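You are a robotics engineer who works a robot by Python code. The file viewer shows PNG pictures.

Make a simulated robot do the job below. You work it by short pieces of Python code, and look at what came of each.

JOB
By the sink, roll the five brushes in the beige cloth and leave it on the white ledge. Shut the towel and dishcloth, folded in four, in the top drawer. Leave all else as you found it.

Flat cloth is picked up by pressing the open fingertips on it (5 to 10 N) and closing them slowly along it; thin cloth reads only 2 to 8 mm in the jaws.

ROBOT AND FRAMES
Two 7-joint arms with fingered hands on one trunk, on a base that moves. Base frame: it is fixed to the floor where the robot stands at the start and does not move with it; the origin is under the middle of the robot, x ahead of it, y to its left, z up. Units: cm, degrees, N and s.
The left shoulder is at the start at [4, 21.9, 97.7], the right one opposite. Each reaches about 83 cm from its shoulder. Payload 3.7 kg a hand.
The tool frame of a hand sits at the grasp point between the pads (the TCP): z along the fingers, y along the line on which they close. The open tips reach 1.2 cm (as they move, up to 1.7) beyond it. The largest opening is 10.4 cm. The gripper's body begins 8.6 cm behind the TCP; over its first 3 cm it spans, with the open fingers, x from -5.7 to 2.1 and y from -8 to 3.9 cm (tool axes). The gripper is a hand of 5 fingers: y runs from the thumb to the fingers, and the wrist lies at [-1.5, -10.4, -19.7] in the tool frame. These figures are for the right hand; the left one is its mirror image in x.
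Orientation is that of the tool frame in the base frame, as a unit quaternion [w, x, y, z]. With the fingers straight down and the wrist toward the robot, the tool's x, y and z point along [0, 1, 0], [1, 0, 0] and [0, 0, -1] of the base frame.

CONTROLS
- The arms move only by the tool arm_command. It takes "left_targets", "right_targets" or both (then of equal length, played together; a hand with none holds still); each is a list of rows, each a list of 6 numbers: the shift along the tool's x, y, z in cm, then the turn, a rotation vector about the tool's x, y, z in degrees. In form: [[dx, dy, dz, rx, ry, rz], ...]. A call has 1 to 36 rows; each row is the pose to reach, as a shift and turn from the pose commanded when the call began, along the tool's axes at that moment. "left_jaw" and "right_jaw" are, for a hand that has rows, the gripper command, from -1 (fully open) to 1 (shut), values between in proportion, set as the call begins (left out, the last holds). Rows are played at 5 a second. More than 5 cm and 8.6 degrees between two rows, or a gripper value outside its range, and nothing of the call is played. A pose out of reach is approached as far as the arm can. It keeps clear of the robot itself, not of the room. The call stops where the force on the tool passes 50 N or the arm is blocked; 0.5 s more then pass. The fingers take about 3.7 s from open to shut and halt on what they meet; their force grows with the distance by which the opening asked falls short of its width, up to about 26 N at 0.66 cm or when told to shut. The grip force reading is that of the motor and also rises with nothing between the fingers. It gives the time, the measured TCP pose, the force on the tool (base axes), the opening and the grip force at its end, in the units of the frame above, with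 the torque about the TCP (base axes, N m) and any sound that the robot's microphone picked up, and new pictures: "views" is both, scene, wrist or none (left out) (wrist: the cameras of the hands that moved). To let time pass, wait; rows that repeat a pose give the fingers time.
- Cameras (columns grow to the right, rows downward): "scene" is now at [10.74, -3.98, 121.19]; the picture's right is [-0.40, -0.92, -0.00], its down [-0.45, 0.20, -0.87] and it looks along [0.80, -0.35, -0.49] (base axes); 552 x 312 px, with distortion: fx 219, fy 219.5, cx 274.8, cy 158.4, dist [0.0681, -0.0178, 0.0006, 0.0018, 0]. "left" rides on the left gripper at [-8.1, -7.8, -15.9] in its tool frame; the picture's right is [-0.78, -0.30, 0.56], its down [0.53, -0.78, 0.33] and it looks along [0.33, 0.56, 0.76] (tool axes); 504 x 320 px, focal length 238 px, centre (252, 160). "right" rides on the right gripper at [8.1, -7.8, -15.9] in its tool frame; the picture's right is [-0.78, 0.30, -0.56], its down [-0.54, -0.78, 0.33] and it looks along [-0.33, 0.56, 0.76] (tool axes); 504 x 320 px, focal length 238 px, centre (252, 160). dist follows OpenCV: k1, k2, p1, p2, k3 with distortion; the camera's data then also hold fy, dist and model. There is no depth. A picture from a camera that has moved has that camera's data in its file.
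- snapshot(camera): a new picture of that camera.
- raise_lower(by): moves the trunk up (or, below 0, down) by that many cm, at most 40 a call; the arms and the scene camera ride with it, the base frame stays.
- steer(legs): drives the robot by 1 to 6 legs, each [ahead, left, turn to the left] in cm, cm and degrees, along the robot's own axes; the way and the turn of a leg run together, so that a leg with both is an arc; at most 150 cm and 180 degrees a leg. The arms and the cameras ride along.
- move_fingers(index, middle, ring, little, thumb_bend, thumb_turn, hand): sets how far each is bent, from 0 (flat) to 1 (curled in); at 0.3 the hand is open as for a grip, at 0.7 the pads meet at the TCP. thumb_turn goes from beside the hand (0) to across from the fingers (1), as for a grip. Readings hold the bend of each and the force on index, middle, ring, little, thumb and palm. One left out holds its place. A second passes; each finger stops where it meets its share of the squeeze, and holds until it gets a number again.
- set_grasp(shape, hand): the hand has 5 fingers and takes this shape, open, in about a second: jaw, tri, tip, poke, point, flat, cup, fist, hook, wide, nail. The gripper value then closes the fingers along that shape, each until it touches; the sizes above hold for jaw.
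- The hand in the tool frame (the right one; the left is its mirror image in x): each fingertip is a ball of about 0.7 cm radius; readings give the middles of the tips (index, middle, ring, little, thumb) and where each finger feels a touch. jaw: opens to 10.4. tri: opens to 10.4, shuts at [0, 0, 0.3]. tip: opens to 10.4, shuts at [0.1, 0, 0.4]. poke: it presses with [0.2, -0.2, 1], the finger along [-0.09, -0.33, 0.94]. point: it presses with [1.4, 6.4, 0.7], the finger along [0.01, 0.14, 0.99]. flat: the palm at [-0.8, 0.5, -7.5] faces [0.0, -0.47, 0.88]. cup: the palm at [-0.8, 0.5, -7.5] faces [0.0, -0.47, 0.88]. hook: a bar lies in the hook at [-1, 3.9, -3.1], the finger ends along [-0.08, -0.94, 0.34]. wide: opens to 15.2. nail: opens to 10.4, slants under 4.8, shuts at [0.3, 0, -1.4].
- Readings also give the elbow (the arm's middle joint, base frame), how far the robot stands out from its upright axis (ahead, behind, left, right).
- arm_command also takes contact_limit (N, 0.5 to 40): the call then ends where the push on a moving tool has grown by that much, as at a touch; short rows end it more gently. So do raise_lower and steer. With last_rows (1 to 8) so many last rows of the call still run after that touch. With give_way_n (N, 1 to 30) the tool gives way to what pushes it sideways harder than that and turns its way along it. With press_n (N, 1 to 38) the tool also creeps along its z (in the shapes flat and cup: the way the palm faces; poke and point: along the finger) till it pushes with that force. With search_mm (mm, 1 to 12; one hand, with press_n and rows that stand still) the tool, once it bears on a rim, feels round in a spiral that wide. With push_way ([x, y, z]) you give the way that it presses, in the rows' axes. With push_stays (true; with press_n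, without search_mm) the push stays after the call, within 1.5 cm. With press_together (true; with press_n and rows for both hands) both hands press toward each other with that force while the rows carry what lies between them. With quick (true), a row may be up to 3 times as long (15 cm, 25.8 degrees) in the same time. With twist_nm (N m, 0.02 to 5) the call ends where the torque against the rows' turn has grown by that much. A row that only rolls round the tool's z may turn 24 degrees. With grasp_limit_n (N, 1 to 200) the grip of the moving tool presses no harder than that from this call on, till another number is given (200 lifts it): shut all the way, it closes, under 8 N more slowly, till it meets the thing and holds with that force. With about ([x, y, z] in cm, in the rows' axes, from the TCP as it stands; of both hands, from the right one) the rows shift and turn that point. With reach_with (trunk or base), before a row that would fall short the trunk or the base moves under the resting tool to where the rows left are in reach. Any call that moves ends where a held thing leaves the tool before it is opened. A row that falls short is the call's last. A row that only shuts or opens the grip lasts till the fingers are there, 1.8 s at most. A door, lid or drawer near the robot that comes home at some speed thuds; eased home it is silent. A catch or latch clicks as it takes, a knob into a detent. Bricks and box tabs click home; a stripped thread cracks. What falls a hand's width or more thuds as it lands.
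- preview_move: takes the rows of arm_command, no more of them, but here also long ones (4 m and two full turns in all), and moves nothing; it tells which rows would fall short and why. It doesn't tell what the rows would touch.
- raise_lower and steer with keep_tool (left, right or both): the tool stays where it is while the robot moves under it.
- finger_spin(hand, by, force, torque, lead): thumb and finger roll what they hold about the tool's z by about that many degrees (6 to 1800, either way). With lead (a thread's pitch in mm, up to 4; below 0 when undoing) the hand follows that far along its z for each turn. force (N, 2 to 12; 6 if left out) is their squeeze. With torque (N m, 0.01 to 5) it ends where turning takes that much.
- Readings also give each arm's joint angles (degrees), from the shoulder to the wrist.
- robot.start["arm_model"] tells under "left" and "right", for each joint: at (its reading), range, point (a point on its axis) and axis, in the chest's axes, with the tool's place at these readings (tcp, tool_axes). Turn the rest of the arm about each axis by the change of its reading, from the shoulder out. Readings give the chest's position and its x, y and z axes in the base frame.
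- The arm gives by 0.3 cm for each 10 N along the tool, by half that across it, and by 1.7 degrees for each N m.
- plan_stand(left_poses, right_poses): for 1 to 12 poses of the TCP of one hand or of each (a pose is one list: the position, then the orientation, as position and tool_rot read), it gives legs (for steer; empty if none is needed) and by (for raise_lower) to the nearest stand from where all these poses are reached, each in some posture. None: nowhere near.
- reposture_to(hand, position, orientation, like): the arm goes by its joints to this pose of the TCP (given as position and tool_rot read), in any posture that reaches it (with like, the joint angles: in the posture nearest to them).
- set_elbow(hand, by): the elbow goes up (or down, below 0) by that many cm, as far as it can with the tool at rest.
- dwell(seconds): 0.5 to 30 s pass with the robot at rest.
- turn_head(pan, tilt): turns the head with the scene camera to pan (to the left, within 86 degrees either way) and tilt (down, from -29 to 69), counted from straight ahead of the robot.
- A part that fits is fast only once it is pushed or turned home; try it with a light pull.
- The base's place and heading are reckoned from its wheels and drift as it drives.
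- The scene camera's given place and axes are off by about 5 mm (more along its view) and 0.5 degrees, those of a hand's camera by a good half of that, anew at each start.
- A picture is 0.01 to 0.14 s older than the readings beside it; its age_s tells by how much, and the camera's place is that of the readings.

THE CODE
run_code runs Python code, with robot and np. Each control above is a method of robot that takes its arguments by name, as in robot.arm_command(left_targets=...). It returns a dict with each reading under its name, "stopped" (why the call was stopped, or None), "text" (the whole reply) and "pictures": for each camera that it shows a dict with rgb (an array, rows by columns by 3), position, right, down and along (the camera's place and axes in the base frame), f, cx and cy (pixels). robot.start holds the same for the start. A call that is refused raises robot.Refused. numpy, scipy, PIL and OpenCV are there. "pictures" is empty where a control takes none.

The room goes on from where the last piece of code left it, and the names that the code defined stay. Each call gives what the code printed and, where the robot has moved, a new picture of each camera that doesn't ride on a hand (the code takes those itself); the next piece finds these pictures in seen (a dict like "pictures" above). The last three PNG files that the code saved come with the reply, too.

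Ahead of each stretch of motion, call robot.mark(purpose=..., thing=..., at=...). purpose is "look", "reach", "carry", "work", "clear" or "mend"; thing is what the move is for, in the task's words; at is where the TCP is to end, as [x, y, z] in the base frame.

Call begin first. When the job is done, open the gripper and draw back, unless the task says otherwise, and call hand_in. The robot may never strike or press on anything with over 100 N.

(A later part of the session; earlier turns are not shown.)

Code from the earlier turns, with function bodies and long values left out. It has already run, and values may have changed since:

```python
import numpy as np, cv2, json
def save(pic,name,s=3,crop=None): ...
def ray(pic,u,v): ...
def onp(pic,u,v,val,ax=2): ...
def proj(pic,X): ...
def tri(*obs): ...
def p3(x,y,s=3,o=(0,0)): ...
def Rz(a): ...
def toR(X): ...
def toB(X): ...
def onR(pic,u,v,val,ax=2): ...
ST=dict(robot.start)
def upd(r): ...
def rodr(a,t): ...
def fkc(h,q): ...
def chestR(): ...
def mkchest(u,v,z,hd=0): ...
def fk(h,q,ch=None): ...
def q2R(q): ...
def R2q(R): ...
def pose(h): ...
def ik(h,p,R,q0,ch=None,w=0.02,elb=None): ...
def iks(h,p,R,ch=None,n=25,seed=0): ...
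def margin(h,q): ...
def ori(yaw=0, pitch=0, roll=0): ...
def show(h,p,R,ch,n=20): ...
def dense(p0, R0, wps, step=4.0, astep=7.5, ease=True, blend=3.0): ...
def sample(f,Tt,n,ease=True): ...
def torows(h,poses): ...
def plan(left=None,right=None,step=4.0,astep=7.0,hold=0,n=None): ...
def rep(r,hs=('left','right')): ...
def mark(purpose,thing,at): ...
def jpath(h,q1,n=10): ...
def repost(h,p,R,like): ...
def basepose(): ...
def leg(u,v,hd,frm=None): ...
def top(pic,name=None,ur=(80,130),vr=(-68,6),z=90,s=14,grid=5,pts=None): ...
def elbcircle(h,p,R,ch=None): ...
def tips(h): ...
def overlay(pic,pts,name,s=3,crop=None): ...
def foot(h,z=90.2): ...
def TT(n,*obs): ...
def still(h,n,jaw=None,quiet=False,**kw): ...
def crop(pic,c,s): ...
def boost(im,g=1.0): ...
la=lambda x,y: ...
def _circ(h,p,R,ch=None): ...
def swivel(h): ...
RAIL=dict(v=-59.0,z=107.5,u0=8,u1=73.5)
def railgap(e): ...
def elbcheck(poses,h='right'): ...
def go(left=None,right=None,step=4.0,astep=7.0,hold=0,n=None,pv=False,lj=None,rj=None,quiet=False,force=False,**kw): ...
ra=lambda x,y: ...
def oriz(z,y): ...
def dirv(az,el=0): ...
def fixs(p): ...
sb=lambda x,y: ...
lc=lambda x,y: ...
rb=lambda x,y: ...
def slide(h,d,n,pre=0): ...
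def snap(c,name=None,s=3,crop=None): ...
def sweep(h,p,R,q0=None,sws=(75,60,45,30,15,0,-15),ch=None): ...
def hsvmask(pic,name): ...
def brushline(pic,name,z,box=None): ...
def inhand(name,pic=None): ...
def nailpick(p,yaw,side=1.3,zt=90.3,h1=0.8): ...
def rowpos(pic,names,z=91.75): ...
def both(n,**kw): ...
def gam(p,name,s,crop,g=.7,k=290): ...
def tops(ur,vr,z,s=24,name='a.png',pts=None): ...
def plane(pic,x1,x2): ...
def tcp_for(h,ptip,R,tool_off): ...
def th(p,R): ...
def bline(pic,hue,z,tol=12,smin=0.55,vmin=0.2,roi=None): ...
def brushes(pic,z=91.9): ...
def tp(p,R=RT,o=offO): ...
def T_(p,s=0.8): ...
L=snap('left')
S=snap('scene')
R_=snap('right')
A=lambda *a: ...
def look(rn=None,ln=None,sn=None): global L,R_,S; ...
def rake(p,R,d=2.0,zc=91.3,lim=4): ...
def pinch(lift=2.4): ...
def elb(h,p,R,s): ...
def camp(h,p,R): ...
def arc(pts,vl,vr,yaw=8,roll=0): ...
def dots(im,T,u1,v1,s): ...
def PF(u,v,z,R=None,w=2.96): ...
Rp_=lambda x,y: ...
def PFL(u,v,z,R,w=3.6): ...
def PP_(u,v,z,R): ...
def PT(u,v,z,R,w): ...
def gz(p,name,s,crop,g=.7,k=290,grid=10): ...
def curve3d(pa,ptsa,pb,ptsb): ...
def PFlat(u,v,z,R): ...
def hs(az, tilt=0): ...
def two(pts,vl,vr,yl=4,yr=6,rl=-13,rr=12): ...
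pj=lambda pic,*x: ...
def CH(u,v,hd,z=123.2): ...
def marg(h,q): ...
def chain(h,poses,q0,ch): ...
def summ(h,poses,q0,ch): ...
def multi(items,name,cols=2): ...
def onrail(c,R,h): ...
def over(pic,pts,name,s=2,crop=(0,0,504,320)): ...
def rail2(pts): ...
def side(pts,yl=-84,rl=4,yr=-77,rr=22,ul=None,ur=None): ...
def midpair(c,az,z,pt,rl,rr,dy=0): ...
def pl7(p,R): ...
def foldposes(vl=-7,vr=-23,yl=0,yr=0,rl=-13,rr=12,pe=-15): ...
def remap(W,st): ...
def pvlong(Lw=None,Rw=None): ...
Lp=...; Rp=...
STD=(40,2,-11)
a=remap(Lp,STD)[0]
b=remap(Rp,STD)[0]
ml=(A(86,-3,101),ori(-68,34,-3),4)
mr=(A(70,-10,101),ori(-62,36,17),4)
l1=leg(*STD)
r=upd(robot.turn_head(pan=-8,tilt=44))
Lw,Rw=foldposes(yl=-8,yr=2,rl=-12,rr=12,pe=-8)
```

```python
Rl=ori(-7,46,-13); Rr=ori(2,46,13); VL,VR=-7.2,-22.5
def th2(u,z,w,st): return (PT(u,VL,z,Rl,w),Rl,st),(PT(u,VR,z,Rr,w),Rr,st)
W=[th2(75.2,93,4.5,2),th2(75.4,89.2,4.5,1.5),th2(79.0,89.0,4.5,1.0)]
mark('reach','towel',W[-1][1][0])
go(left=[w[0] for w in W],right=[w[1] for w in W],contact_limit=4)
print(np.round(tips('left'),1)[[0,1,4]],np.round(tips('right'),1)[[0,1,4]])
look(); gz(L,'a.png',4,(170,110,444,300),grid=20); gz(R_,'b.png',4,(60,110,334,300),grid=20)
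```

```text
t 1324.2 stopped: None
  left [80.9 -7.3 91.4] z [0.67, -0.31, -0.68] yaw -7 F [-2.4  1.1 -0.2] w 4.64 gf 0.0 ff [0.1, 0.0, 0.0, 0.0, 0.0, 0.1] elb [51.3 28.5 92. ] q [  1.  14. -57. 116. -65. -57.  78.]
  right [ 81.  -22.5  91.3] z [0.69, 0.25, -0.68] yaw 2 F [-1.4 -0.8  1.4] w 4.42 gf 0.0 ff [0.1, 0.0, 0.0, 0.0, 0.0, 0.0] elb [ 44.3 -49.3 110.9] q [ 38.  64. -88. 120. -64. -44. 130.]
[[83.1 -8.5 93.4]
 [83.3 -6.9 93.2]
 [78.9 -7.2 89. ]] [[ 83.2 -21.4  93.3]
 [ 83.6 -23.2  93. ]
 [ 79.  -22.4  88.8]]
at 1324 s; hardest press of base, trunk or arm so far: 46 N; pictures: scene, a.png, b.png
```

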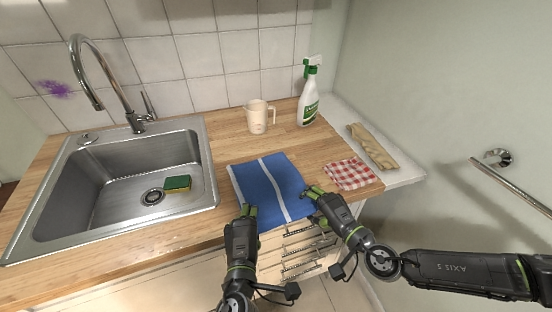

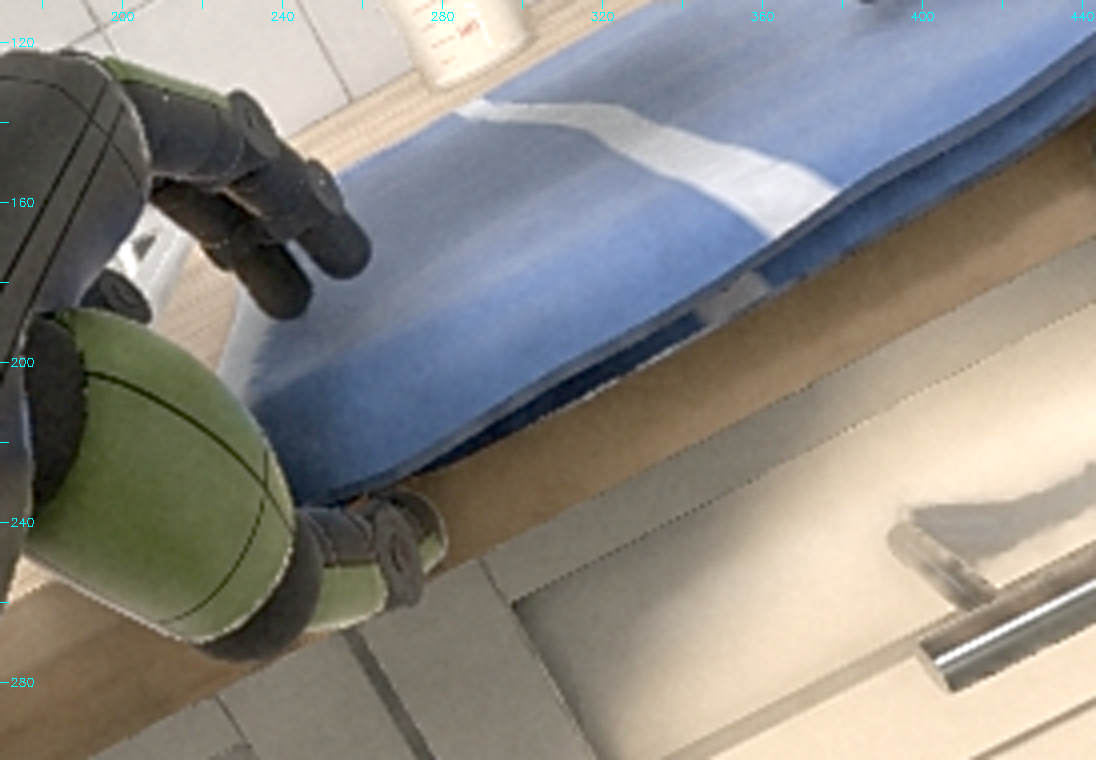

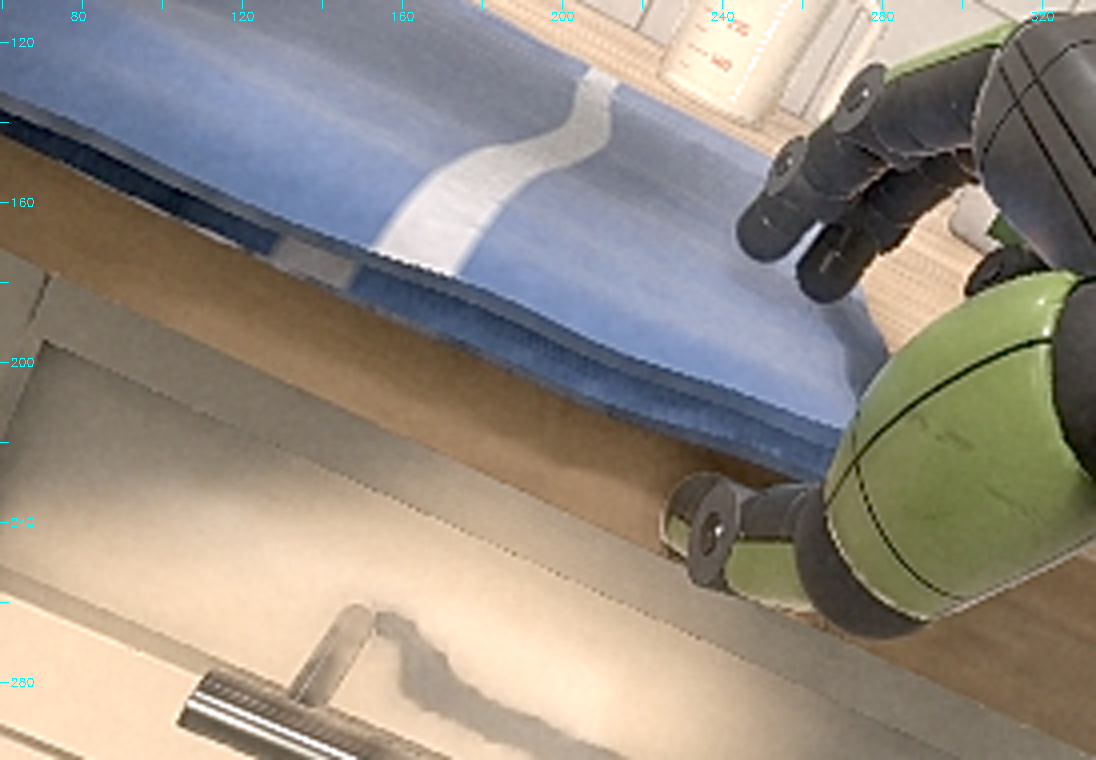

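```python
mark('work','towel',PT(79.3,VR,91.3,Rr,4.5))
W=[th2(79.25,90.3,4.5,0.7),th2(79.3,91.35,4.5,0.5)]
go(left=[w[0] for w in W],right=[w[1] for w in W],contact_limit=4)
print(np.round(tips('left'),1)[[0,1,4]],np.round(tips('right'),1)[[0,1,4]])
look(); gz(L,'a.png',4,(170,110,444,300),grid=20); gz(R_,'b.png',4,(60,110,334,300),grid=20)
```

```text
t 1326.0 stopped: None
  left [81.3 -7.3 93.8] z [0.67, -0.31, -0.68] yaw -7 F [-2.   1.2 -0.4] w 4.64 gf 0.1 ff [0.0, 0.0, 0.0, 0.1, 0.1, 0.0] elb [51.8 28.  92. ] q [  2.  13. -56. 119. -61. -58.  73.]
  right [ 81.2 -22.5  93.8] z [0.7, 0.24, -0.68] yaw 2 F [-0.6 -1.1  1.4] w 4.42 gf 0.0 ff [0.1, 0.0, 0.0, 0.0, 0.0, 0.1] elb [ 44.2 -49.7 112.1] q [ 41.  66. -89. 124. -58. -45. 125.]
[[83.4 -8.5 95.8]
 [83.7 -6.9 95.6]
 [79.3 -7.2 91.4]] [[ 83.4 -21.4  95.8]
 [ 83.8 -23.3  95.4]
 [ 79.2 -22.5  91.3]]
at 1326 s; hardest press of base, trunk or arm so far: 46 N; pictures: scene, a.png, b.png
```

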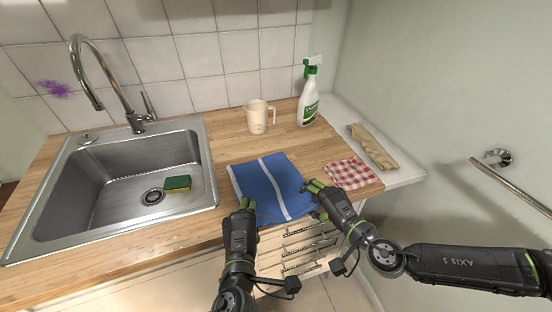

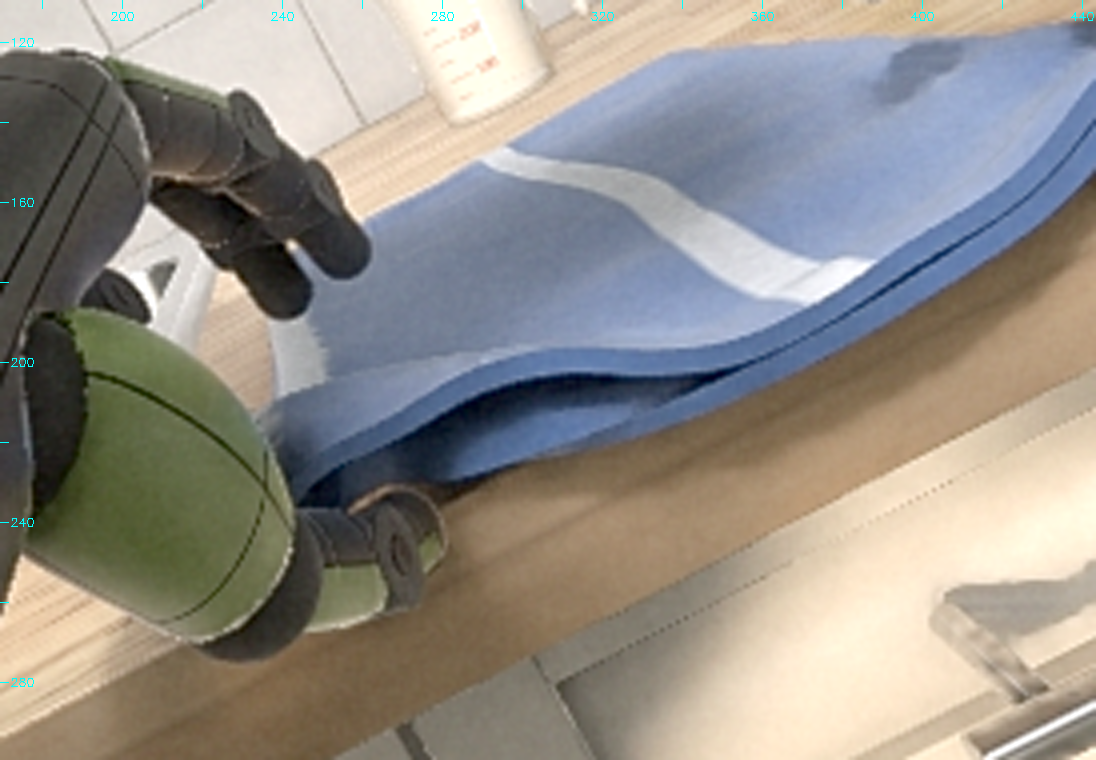

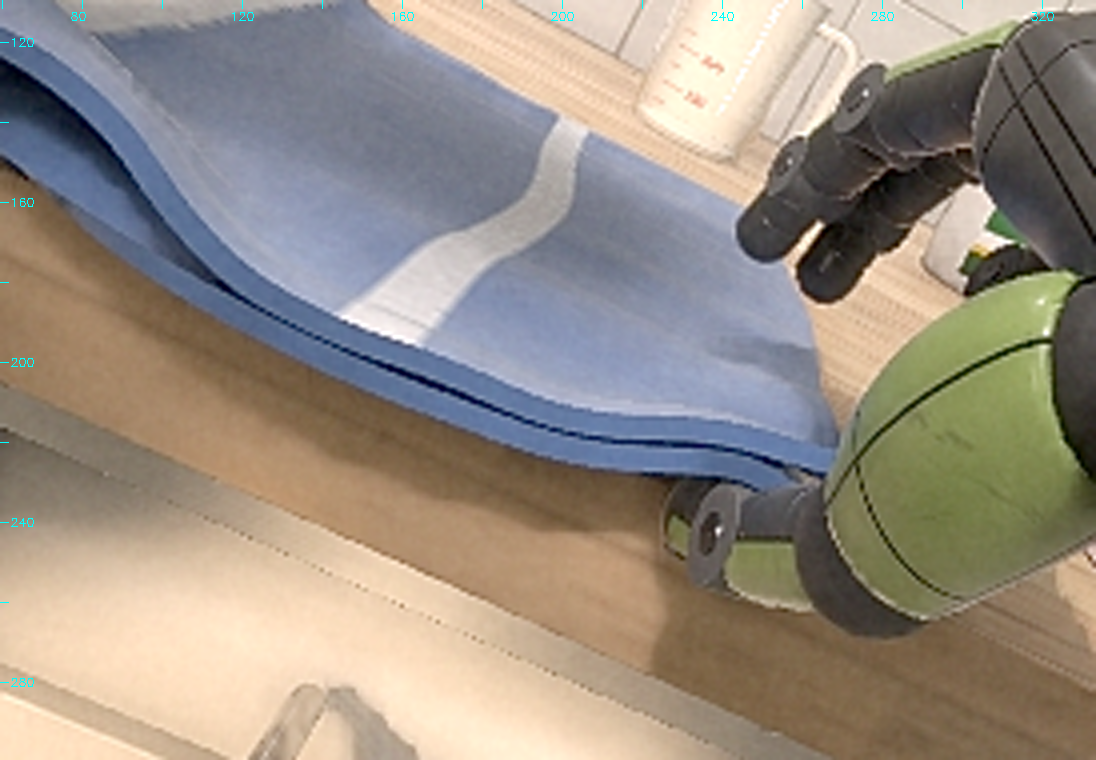

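```python
gz(L,'a.png',10,(220,180,330,270),g=0.5,k=330); gz(R_,'b.png',9,(0,70,120,190),g=0.5,k=330); gz(S,'c.png',12,(225,180,305,245))
print(pj(R_,*tips('left')[4]))
```

```text
(np.float64(32.2413049344585), np.float64(139.7604199061098))
at 1326 s; hardest press of base, trunk or arm so far: 46 N; pictures: a.png, b.png, c.png
```

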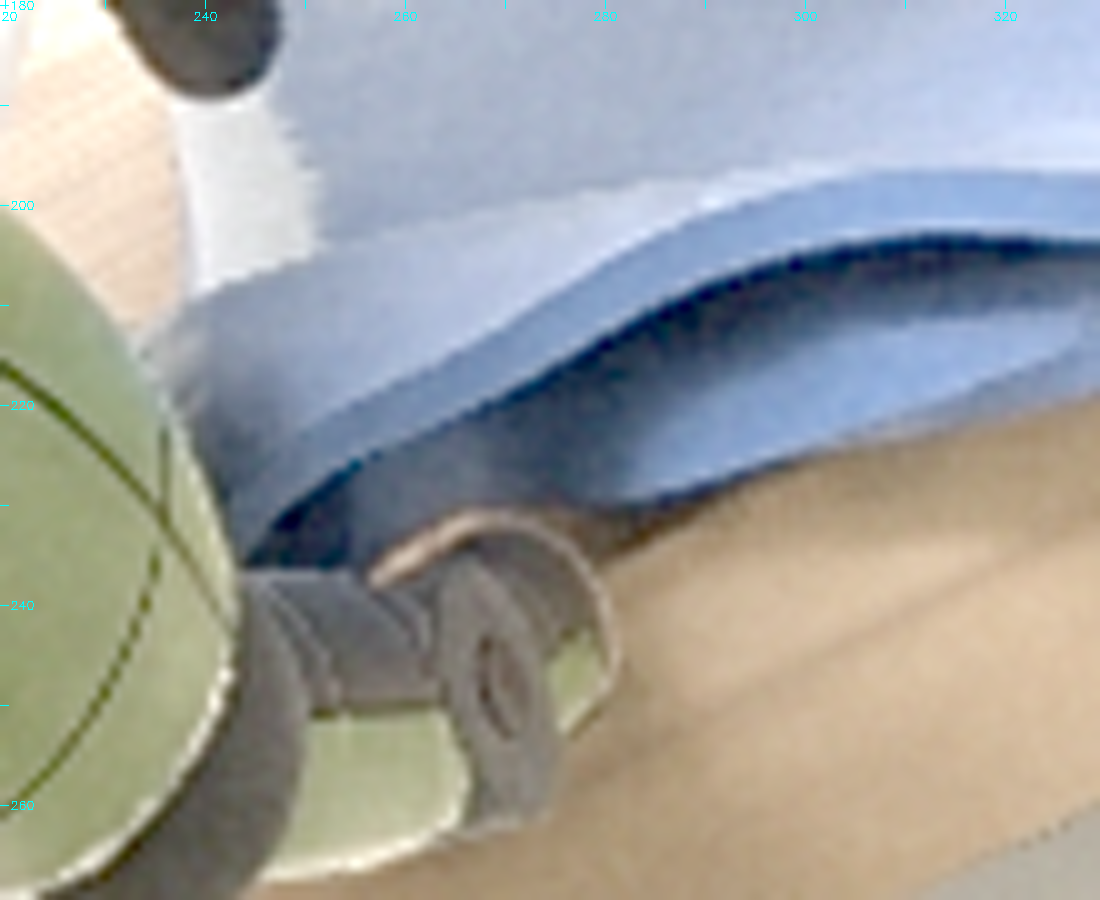

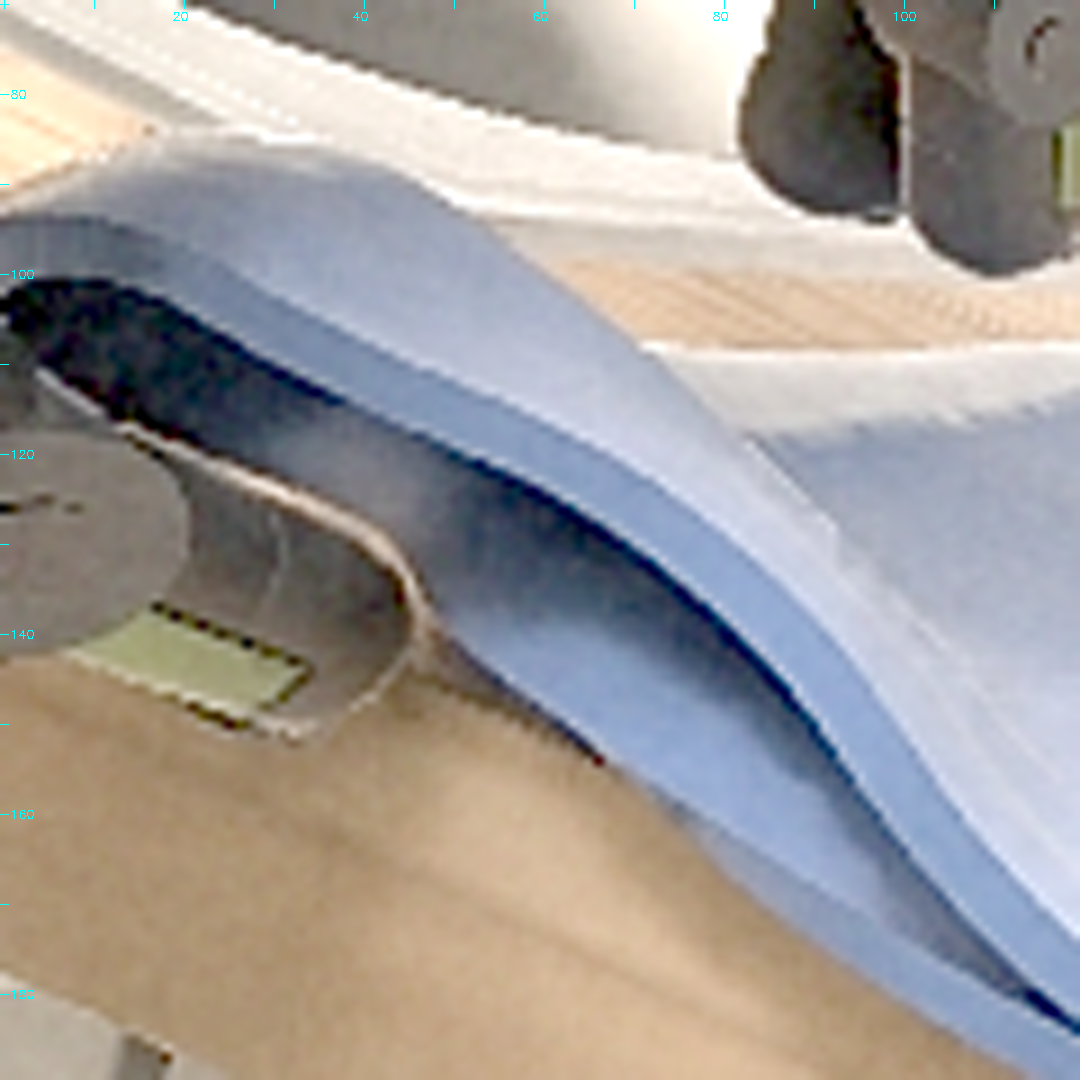

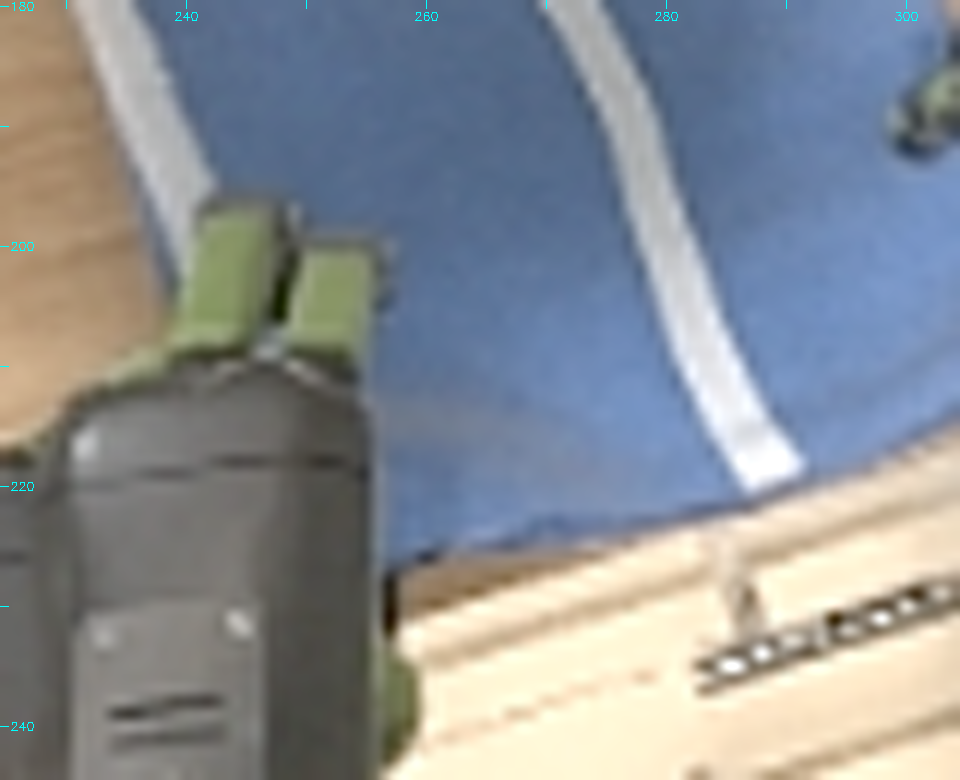

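```python
pl_,_=pose('left'); pr_,_=pose('right')
go(left=[(pl_+A(-1.6,0.1,-0.2),Rl,0.23)],right=[(pr_+A(-0.6,0,-0.2),Rr,0.1)],lj=1,rj=1,hold=3,grasp_limit_n=11)
print(np.round(tips('left'),1)[[0,1,4]],np.round(tips('right'),1)[[0,1,4]])
look(); gz(L,'a.png',4,(170,110,444,300),grid=20); gz(R_,'b.png',3,(0,60,334,300),grid=20)
```

```text
t 1328.9 stopped: None
  left [79.6 -7.3 93.5] z [0.67, -0.3, -0.68] yaw -7 F [-2.3  0.2 -0.4] w 0.22 gf 11.2 ff [0.0, 0.0, 0.0, 0.0, 0.0, 0.1] elb [50.8 28.2 92. ] q [ -0.  13. -58. 120. -64. -60.  74.]
  right [ 80.6 -22.5  93.5] z [0.69, 0.25, -0.68] yaw 2 F [-1.  -0.3  1.5] w 0.24 gf 11.5 ff [0.0, 0.0, 0.0, 0.1, 0.1, 0.0] elb [ 43.9 -49.9 112.4] q [ 40.  67. -89. 124. -59. -45. 126.]
[[79.5 -8.1 93.3]
 [80.1 -6.5 93.1]
 [78.6 -7.2 91.9]] [[ 80.5 -21.6  93.4]
 [ 80.8 -23.5  93.1]
 [ 79.5 -22.4  92.1]]
at 1329 s; hardest press of base, trunk or arm so far: 46 N; pictures: scene, a.png, b.png
```

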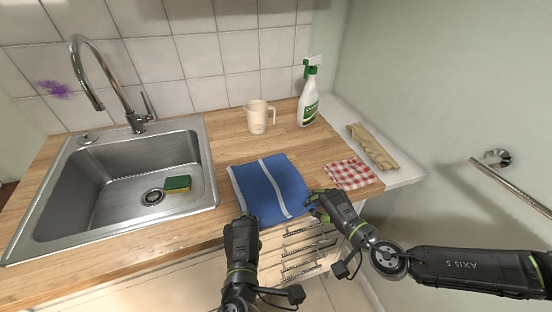

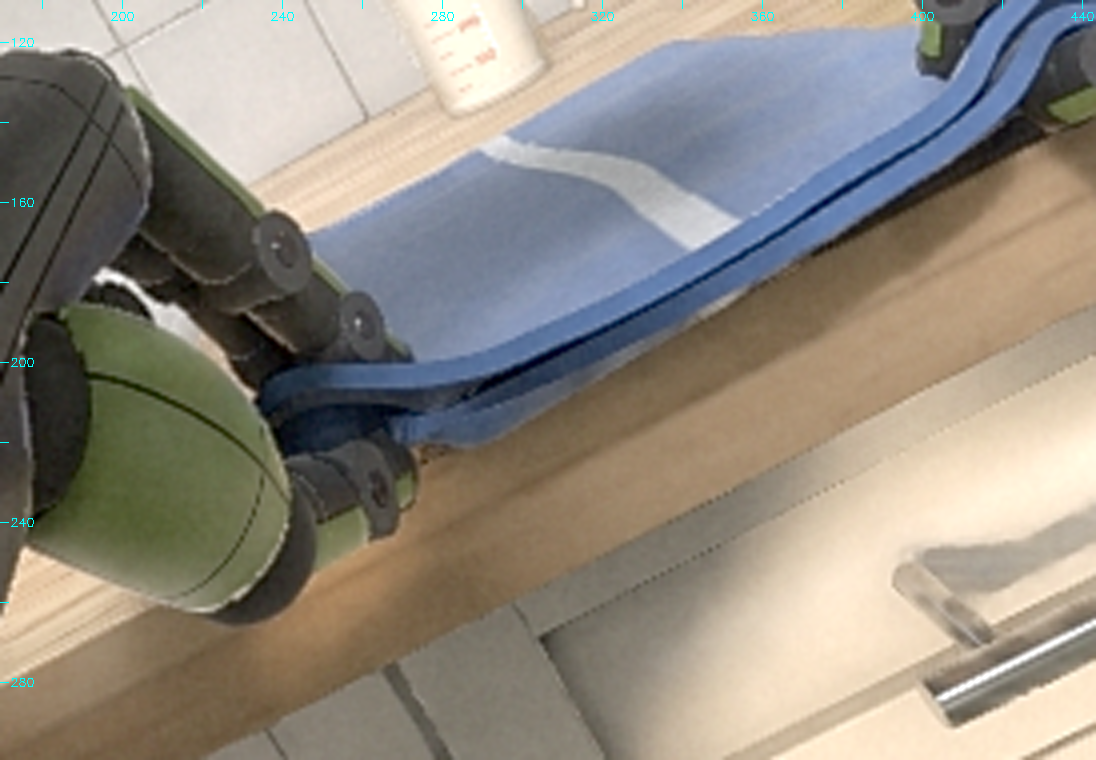

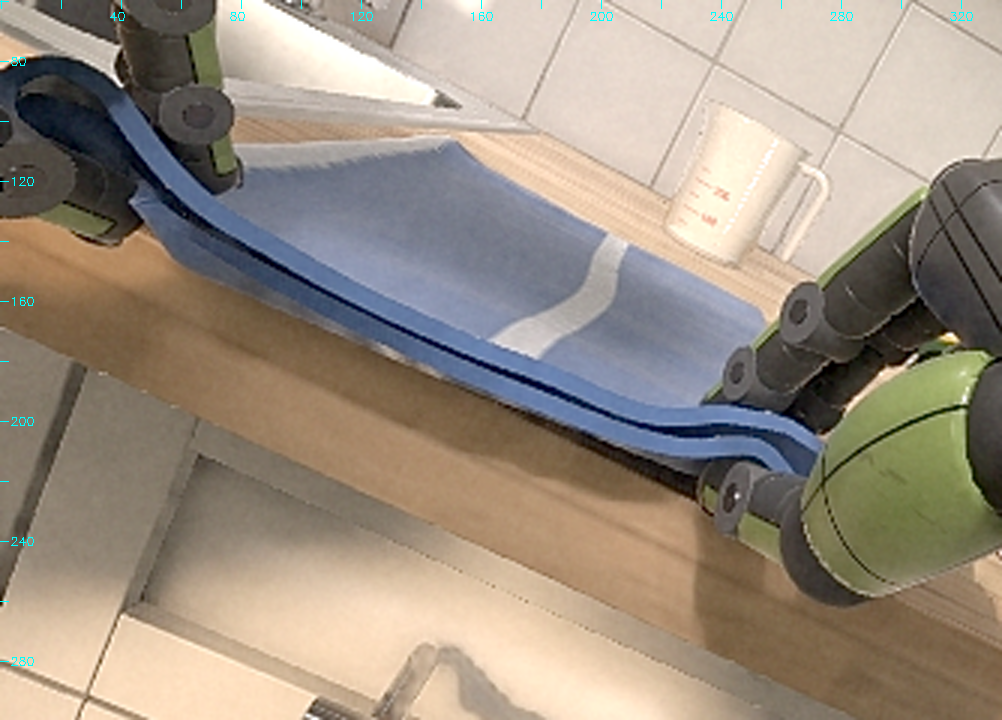

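```python
def fold2(pts):
    Lw=[];Rw=[]
    for u,z,pt,dv,st in pts:
        a=ori(-7,pt,-13); b=ori(2,pt,13)
        Lw.append((PP_(u-0.5,VL+dv,z,a),a,st)); Rw.append((PP_(u+0.5,VR+dv,z,b),b,st))
    return Lw,Rw
Lw,Rw=fold2([(80.7,95.5,43,0,1.2),(84,99,33,0.1,1.8),(91,101.3,15,0.4,2),(96.5,99.3,1,0.7,1.8),(100,96,-7,0.9,1.4)])
for a,b in zip(Lw,Rw): print(np.round(np.linalg.norm(camp('left',*a[:2])-camp('right',*b[:2])),1),end=' ')
mark('work','towel',Rw[-1][0])
go(left=Lw,right=Rw,astep=4.5)
look(); gz(S,'a.png',6,(180,100,380,240),grid=20); tops((82,112),(-32,2),91.8,17,'b.png'); multi([(L,2,(100,60,504,320)),(R_,2,(0,60,404,320))],'c.png')
```

```text
9.7 9.5 8.9 8.2 7.9 t 1332.8 stopped: None
  left [99.5 -6.2 96.3] z [-0.14, -0.21, -0.97] yaw -7 F [-1.7 -1.1  0. ] w 0.0 gf 10.4 ff [0.1, 0.0, 0.1, 0.1, 0.0, 0.0] elb [ 75.1  22.3 105.4] q [ 53.  11. -42.  82.  28. -86.  50.]
  right [100.6 -21.6  96.4] z [-0.12, 0.23, -0.97] yaw 2 F [-0.6  1.1 -0.1] w 0.0 gf 11.1 ff [0.0, 0.0, 0.0, 0.0, 0.0, 0.0] elb [ 65.8 -39.1 122.4] q [  89.   29. -102.   68.   90.  -46.   32.]
at 1333 s; hardest press of base, trunk or arm so far: 46 N; pictures: scene, a.png, b.png, c.png
```

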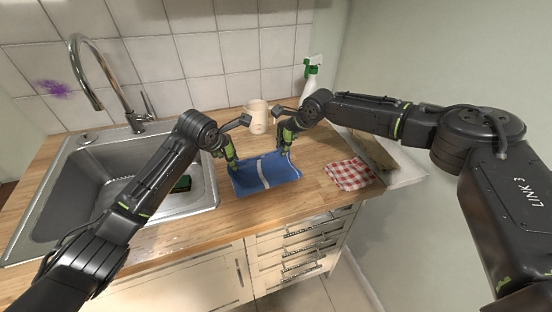

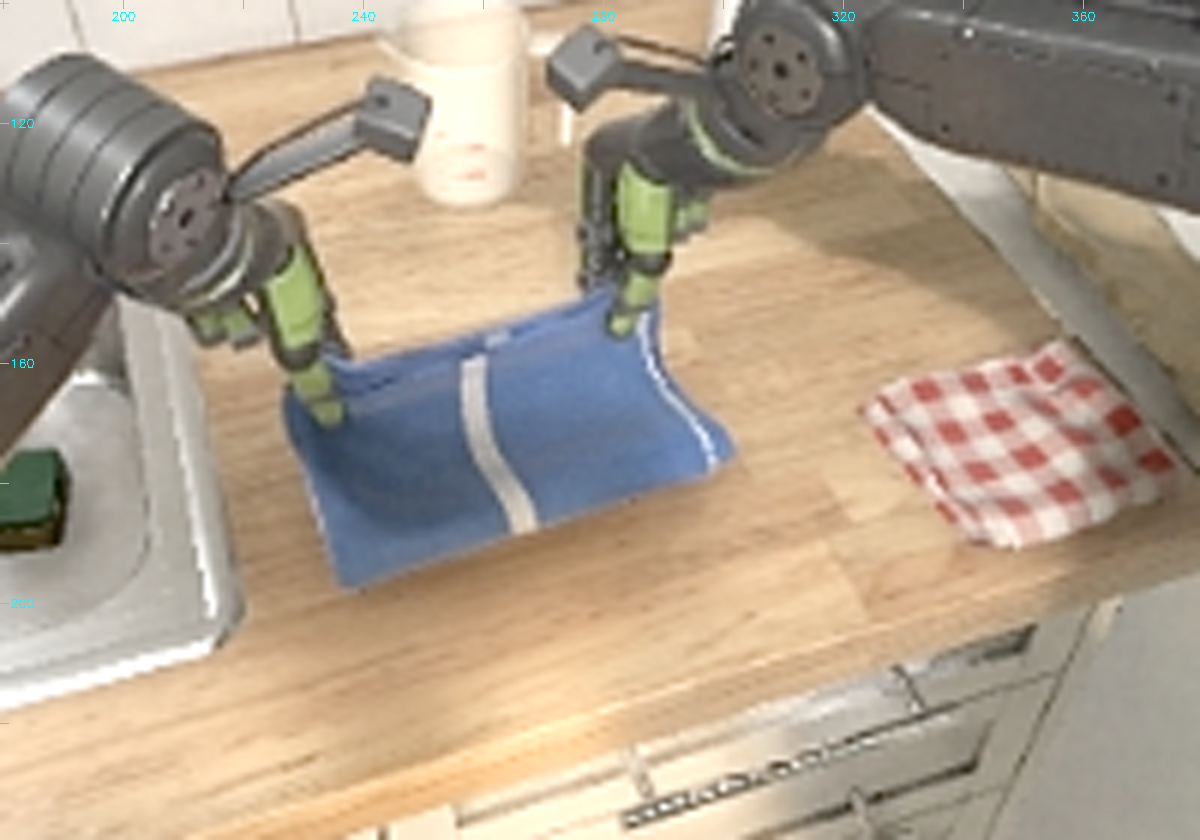

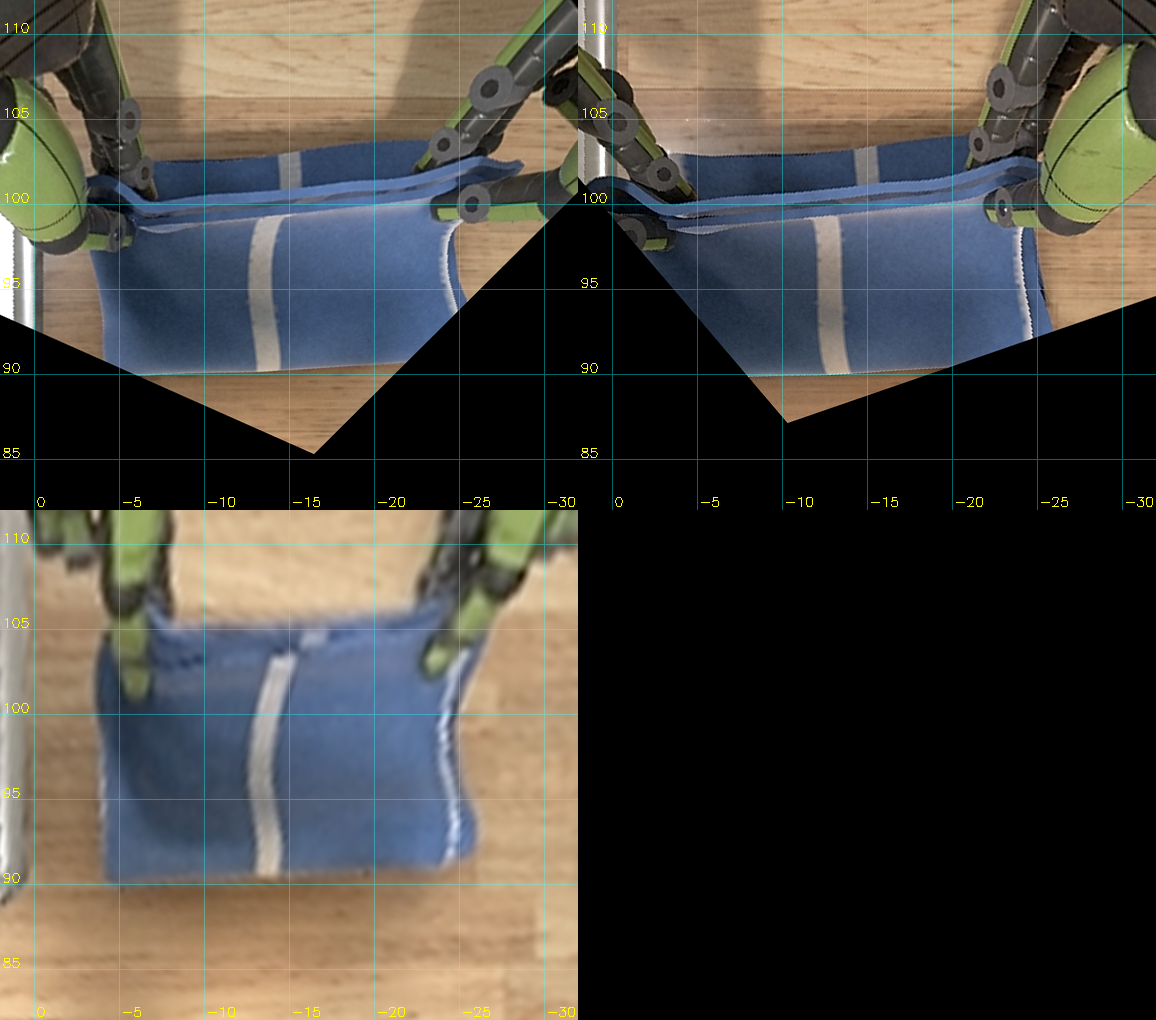

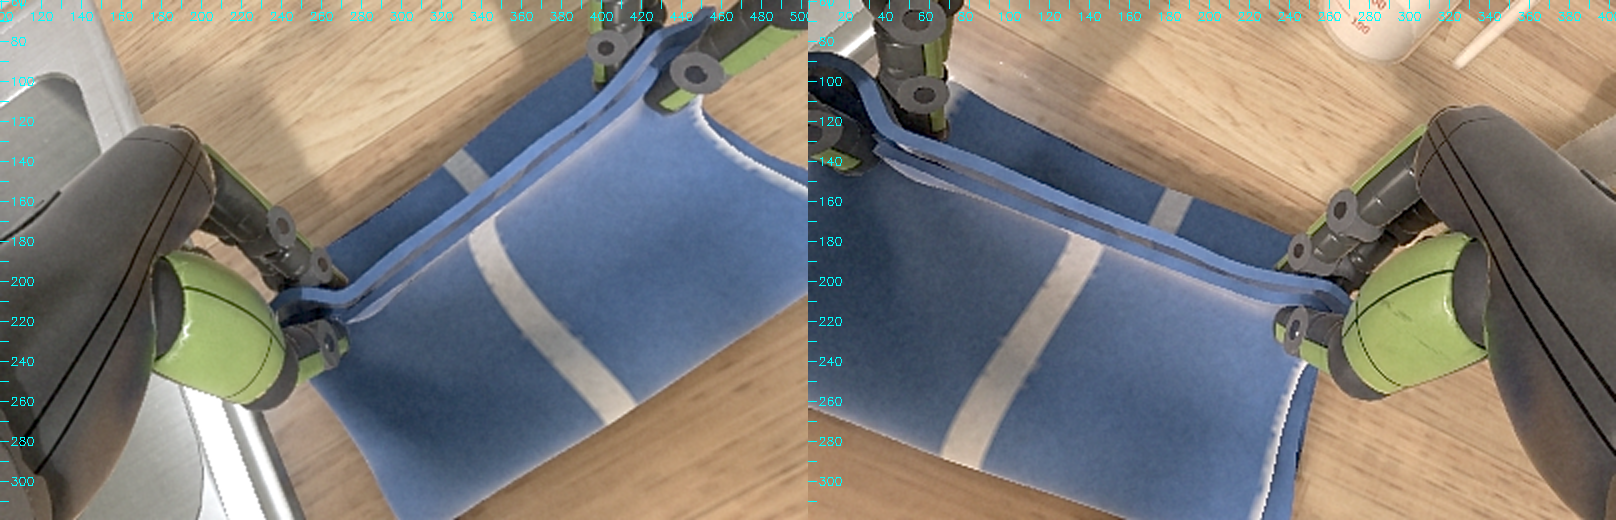

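```python
Lw,Rw=fold2([(101.1,94.8,-8,0.9,0.8),(101.6,93.8,-9,0.9,0.6)])
go(left=Lw,right=Rw,contact_limit=4)
mark('clear','towel',A(106,-21.5,97))
r=upd(robot.arm_command(left_targets=[[0]*6]*2,right_targets=[[0]*6]*2,left_jaw=0.55,right_jaw=0.55))
look(); tops((82,112),(-32,2),91.8,17,'b.png'); multi([(L,2,(100,60,504,320)),(R_,2,(0,60,404,320))],'c.png')
Lx,Rx=fold2([(104,93.7,-7,0.9,1.0),(106.3,94.0,-4,0.9,1.0),(106,99,3,0.9,2)])
go(left=Lx,right=Rx,pv=True)
```

```text
t 1334.5 stopped: None
  left [101.2  -6.2  94.1] z [-0.18, -0.2, -0.96] yaw -7 F [-1.5 -1.5  0.2] w 0.0 gf 11.1 ff [0.0, 0.0, 0.1, 0.0, 0.0, 0.0] elb [ 75.2  21.3 105.8] q [ 54.   9. -42.  74.  29. -82.  47.]
  right [102.2 -21.7  94.1] z [-0.16, 0.22, -0.96] yaw 2 F [-0.8  1.5 -0.6] w 0.0 gf 11.5 ff [0.1, 0.0, 0.0, 0.0, 0.1, 0.1] elb [ 67.4 -36.5 120.7] q [  86.   23. -100.   56.   94.  -48.   25.]
swivel, rail gap now, with drift: (100, np.float64(18.4), np.float64(18.4))
9 rows: every row is in reach
at 1337 s; hardest press of base, trunk or arm so far: 46 N; pictures: scene, b.png, c.png
```

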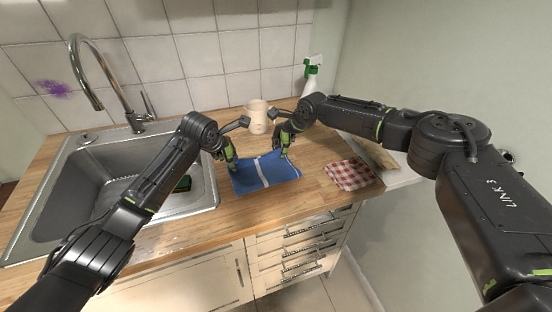

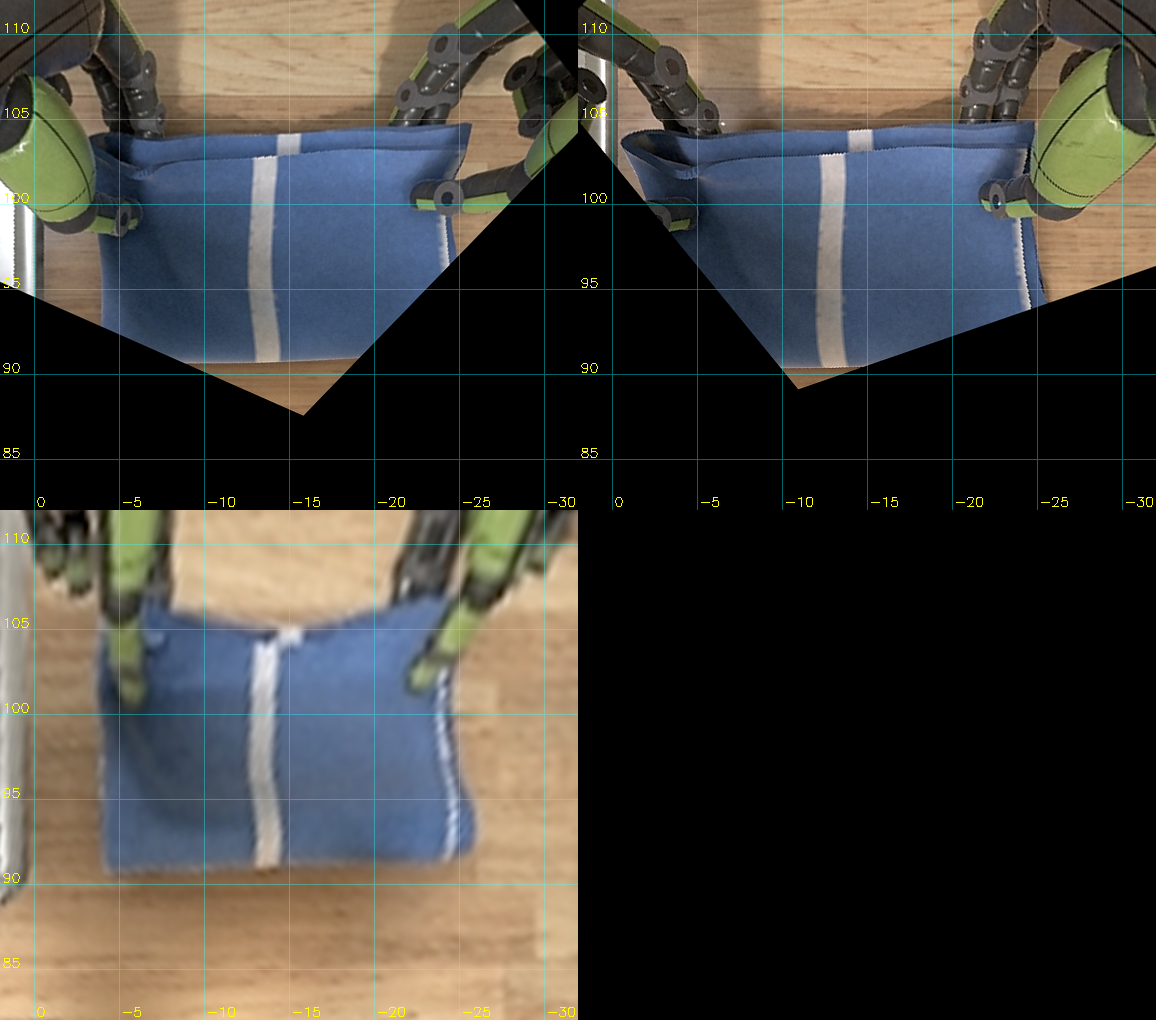

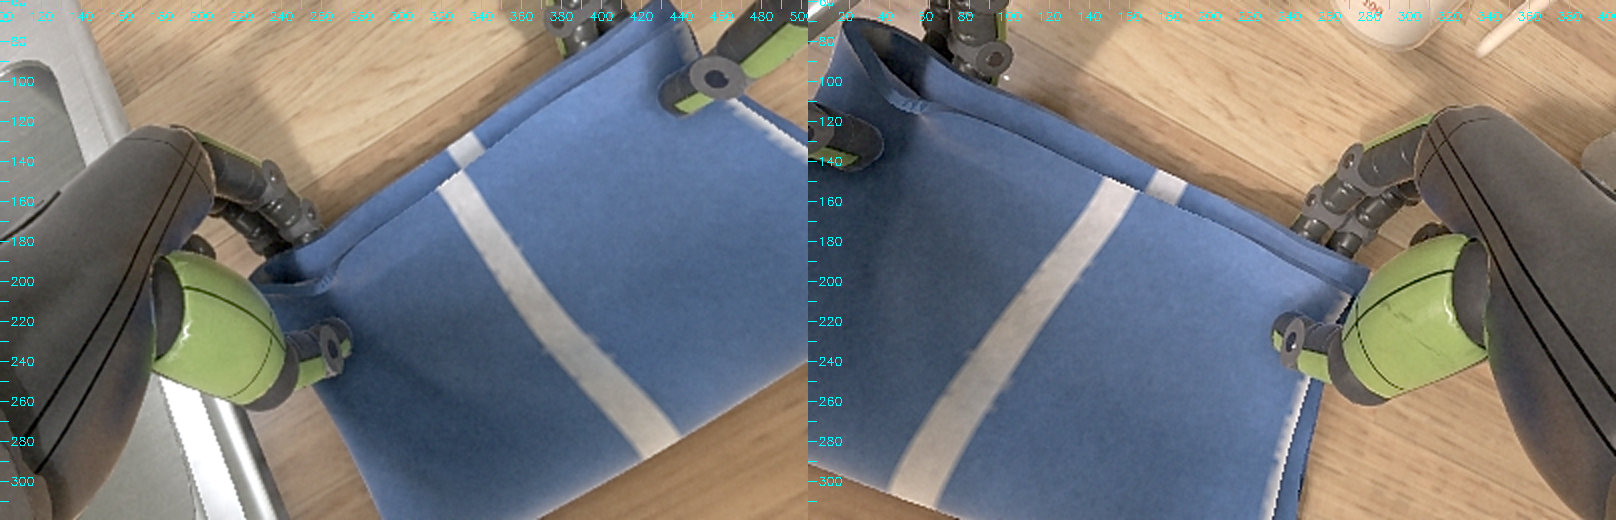

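```python
Lx,Rx=fold2([(104,94.0,-7,0.9,1.0),(106,95.0,-4,0.9,1.0),(104.5,100,5,0.9,2)])
go(left=Lx,right=Rx)
look(); gz(S,'a.png',6,(180,100,380,240),grid=20); tops((82,112),(-32,2),92,17,'b.png'); multi([(L,2,(100,60,504,320)),(R_,2,(0,60,404,320))],'c.png')
```

```text
t 1338.7 stopped: None
  left [103.9  -6.2 100.4] z [0.05, -0.23, -0.97] yaw -7 F [-2.3  1.   0.2] w 2.38 gf 0.1 ff [0.0, 0.0, 0.0, 0.0, 0.0, 0.1] elb [ 76.   22.5 106.8] q [ 56.  12. -43.  81.  24. -79.  49.]
  right [105.  -21.7 100.4] z [0.08, 0.23, -0.97] yaw 2 F [-0.4 -0.5 -0.4] w 2.6 gf 0.0 ff [0.0, 0.0, 0.0, 0.1, 0.0, 0.1] elb [ 65.9 -38.9 123.6] q [  92.   28. -103.   66.   86.  -37.   34.]
at 1339 s; hardest press of base, trunk or arm so far: 46 N; pictures: scene, a.png, b.png, c.png
```

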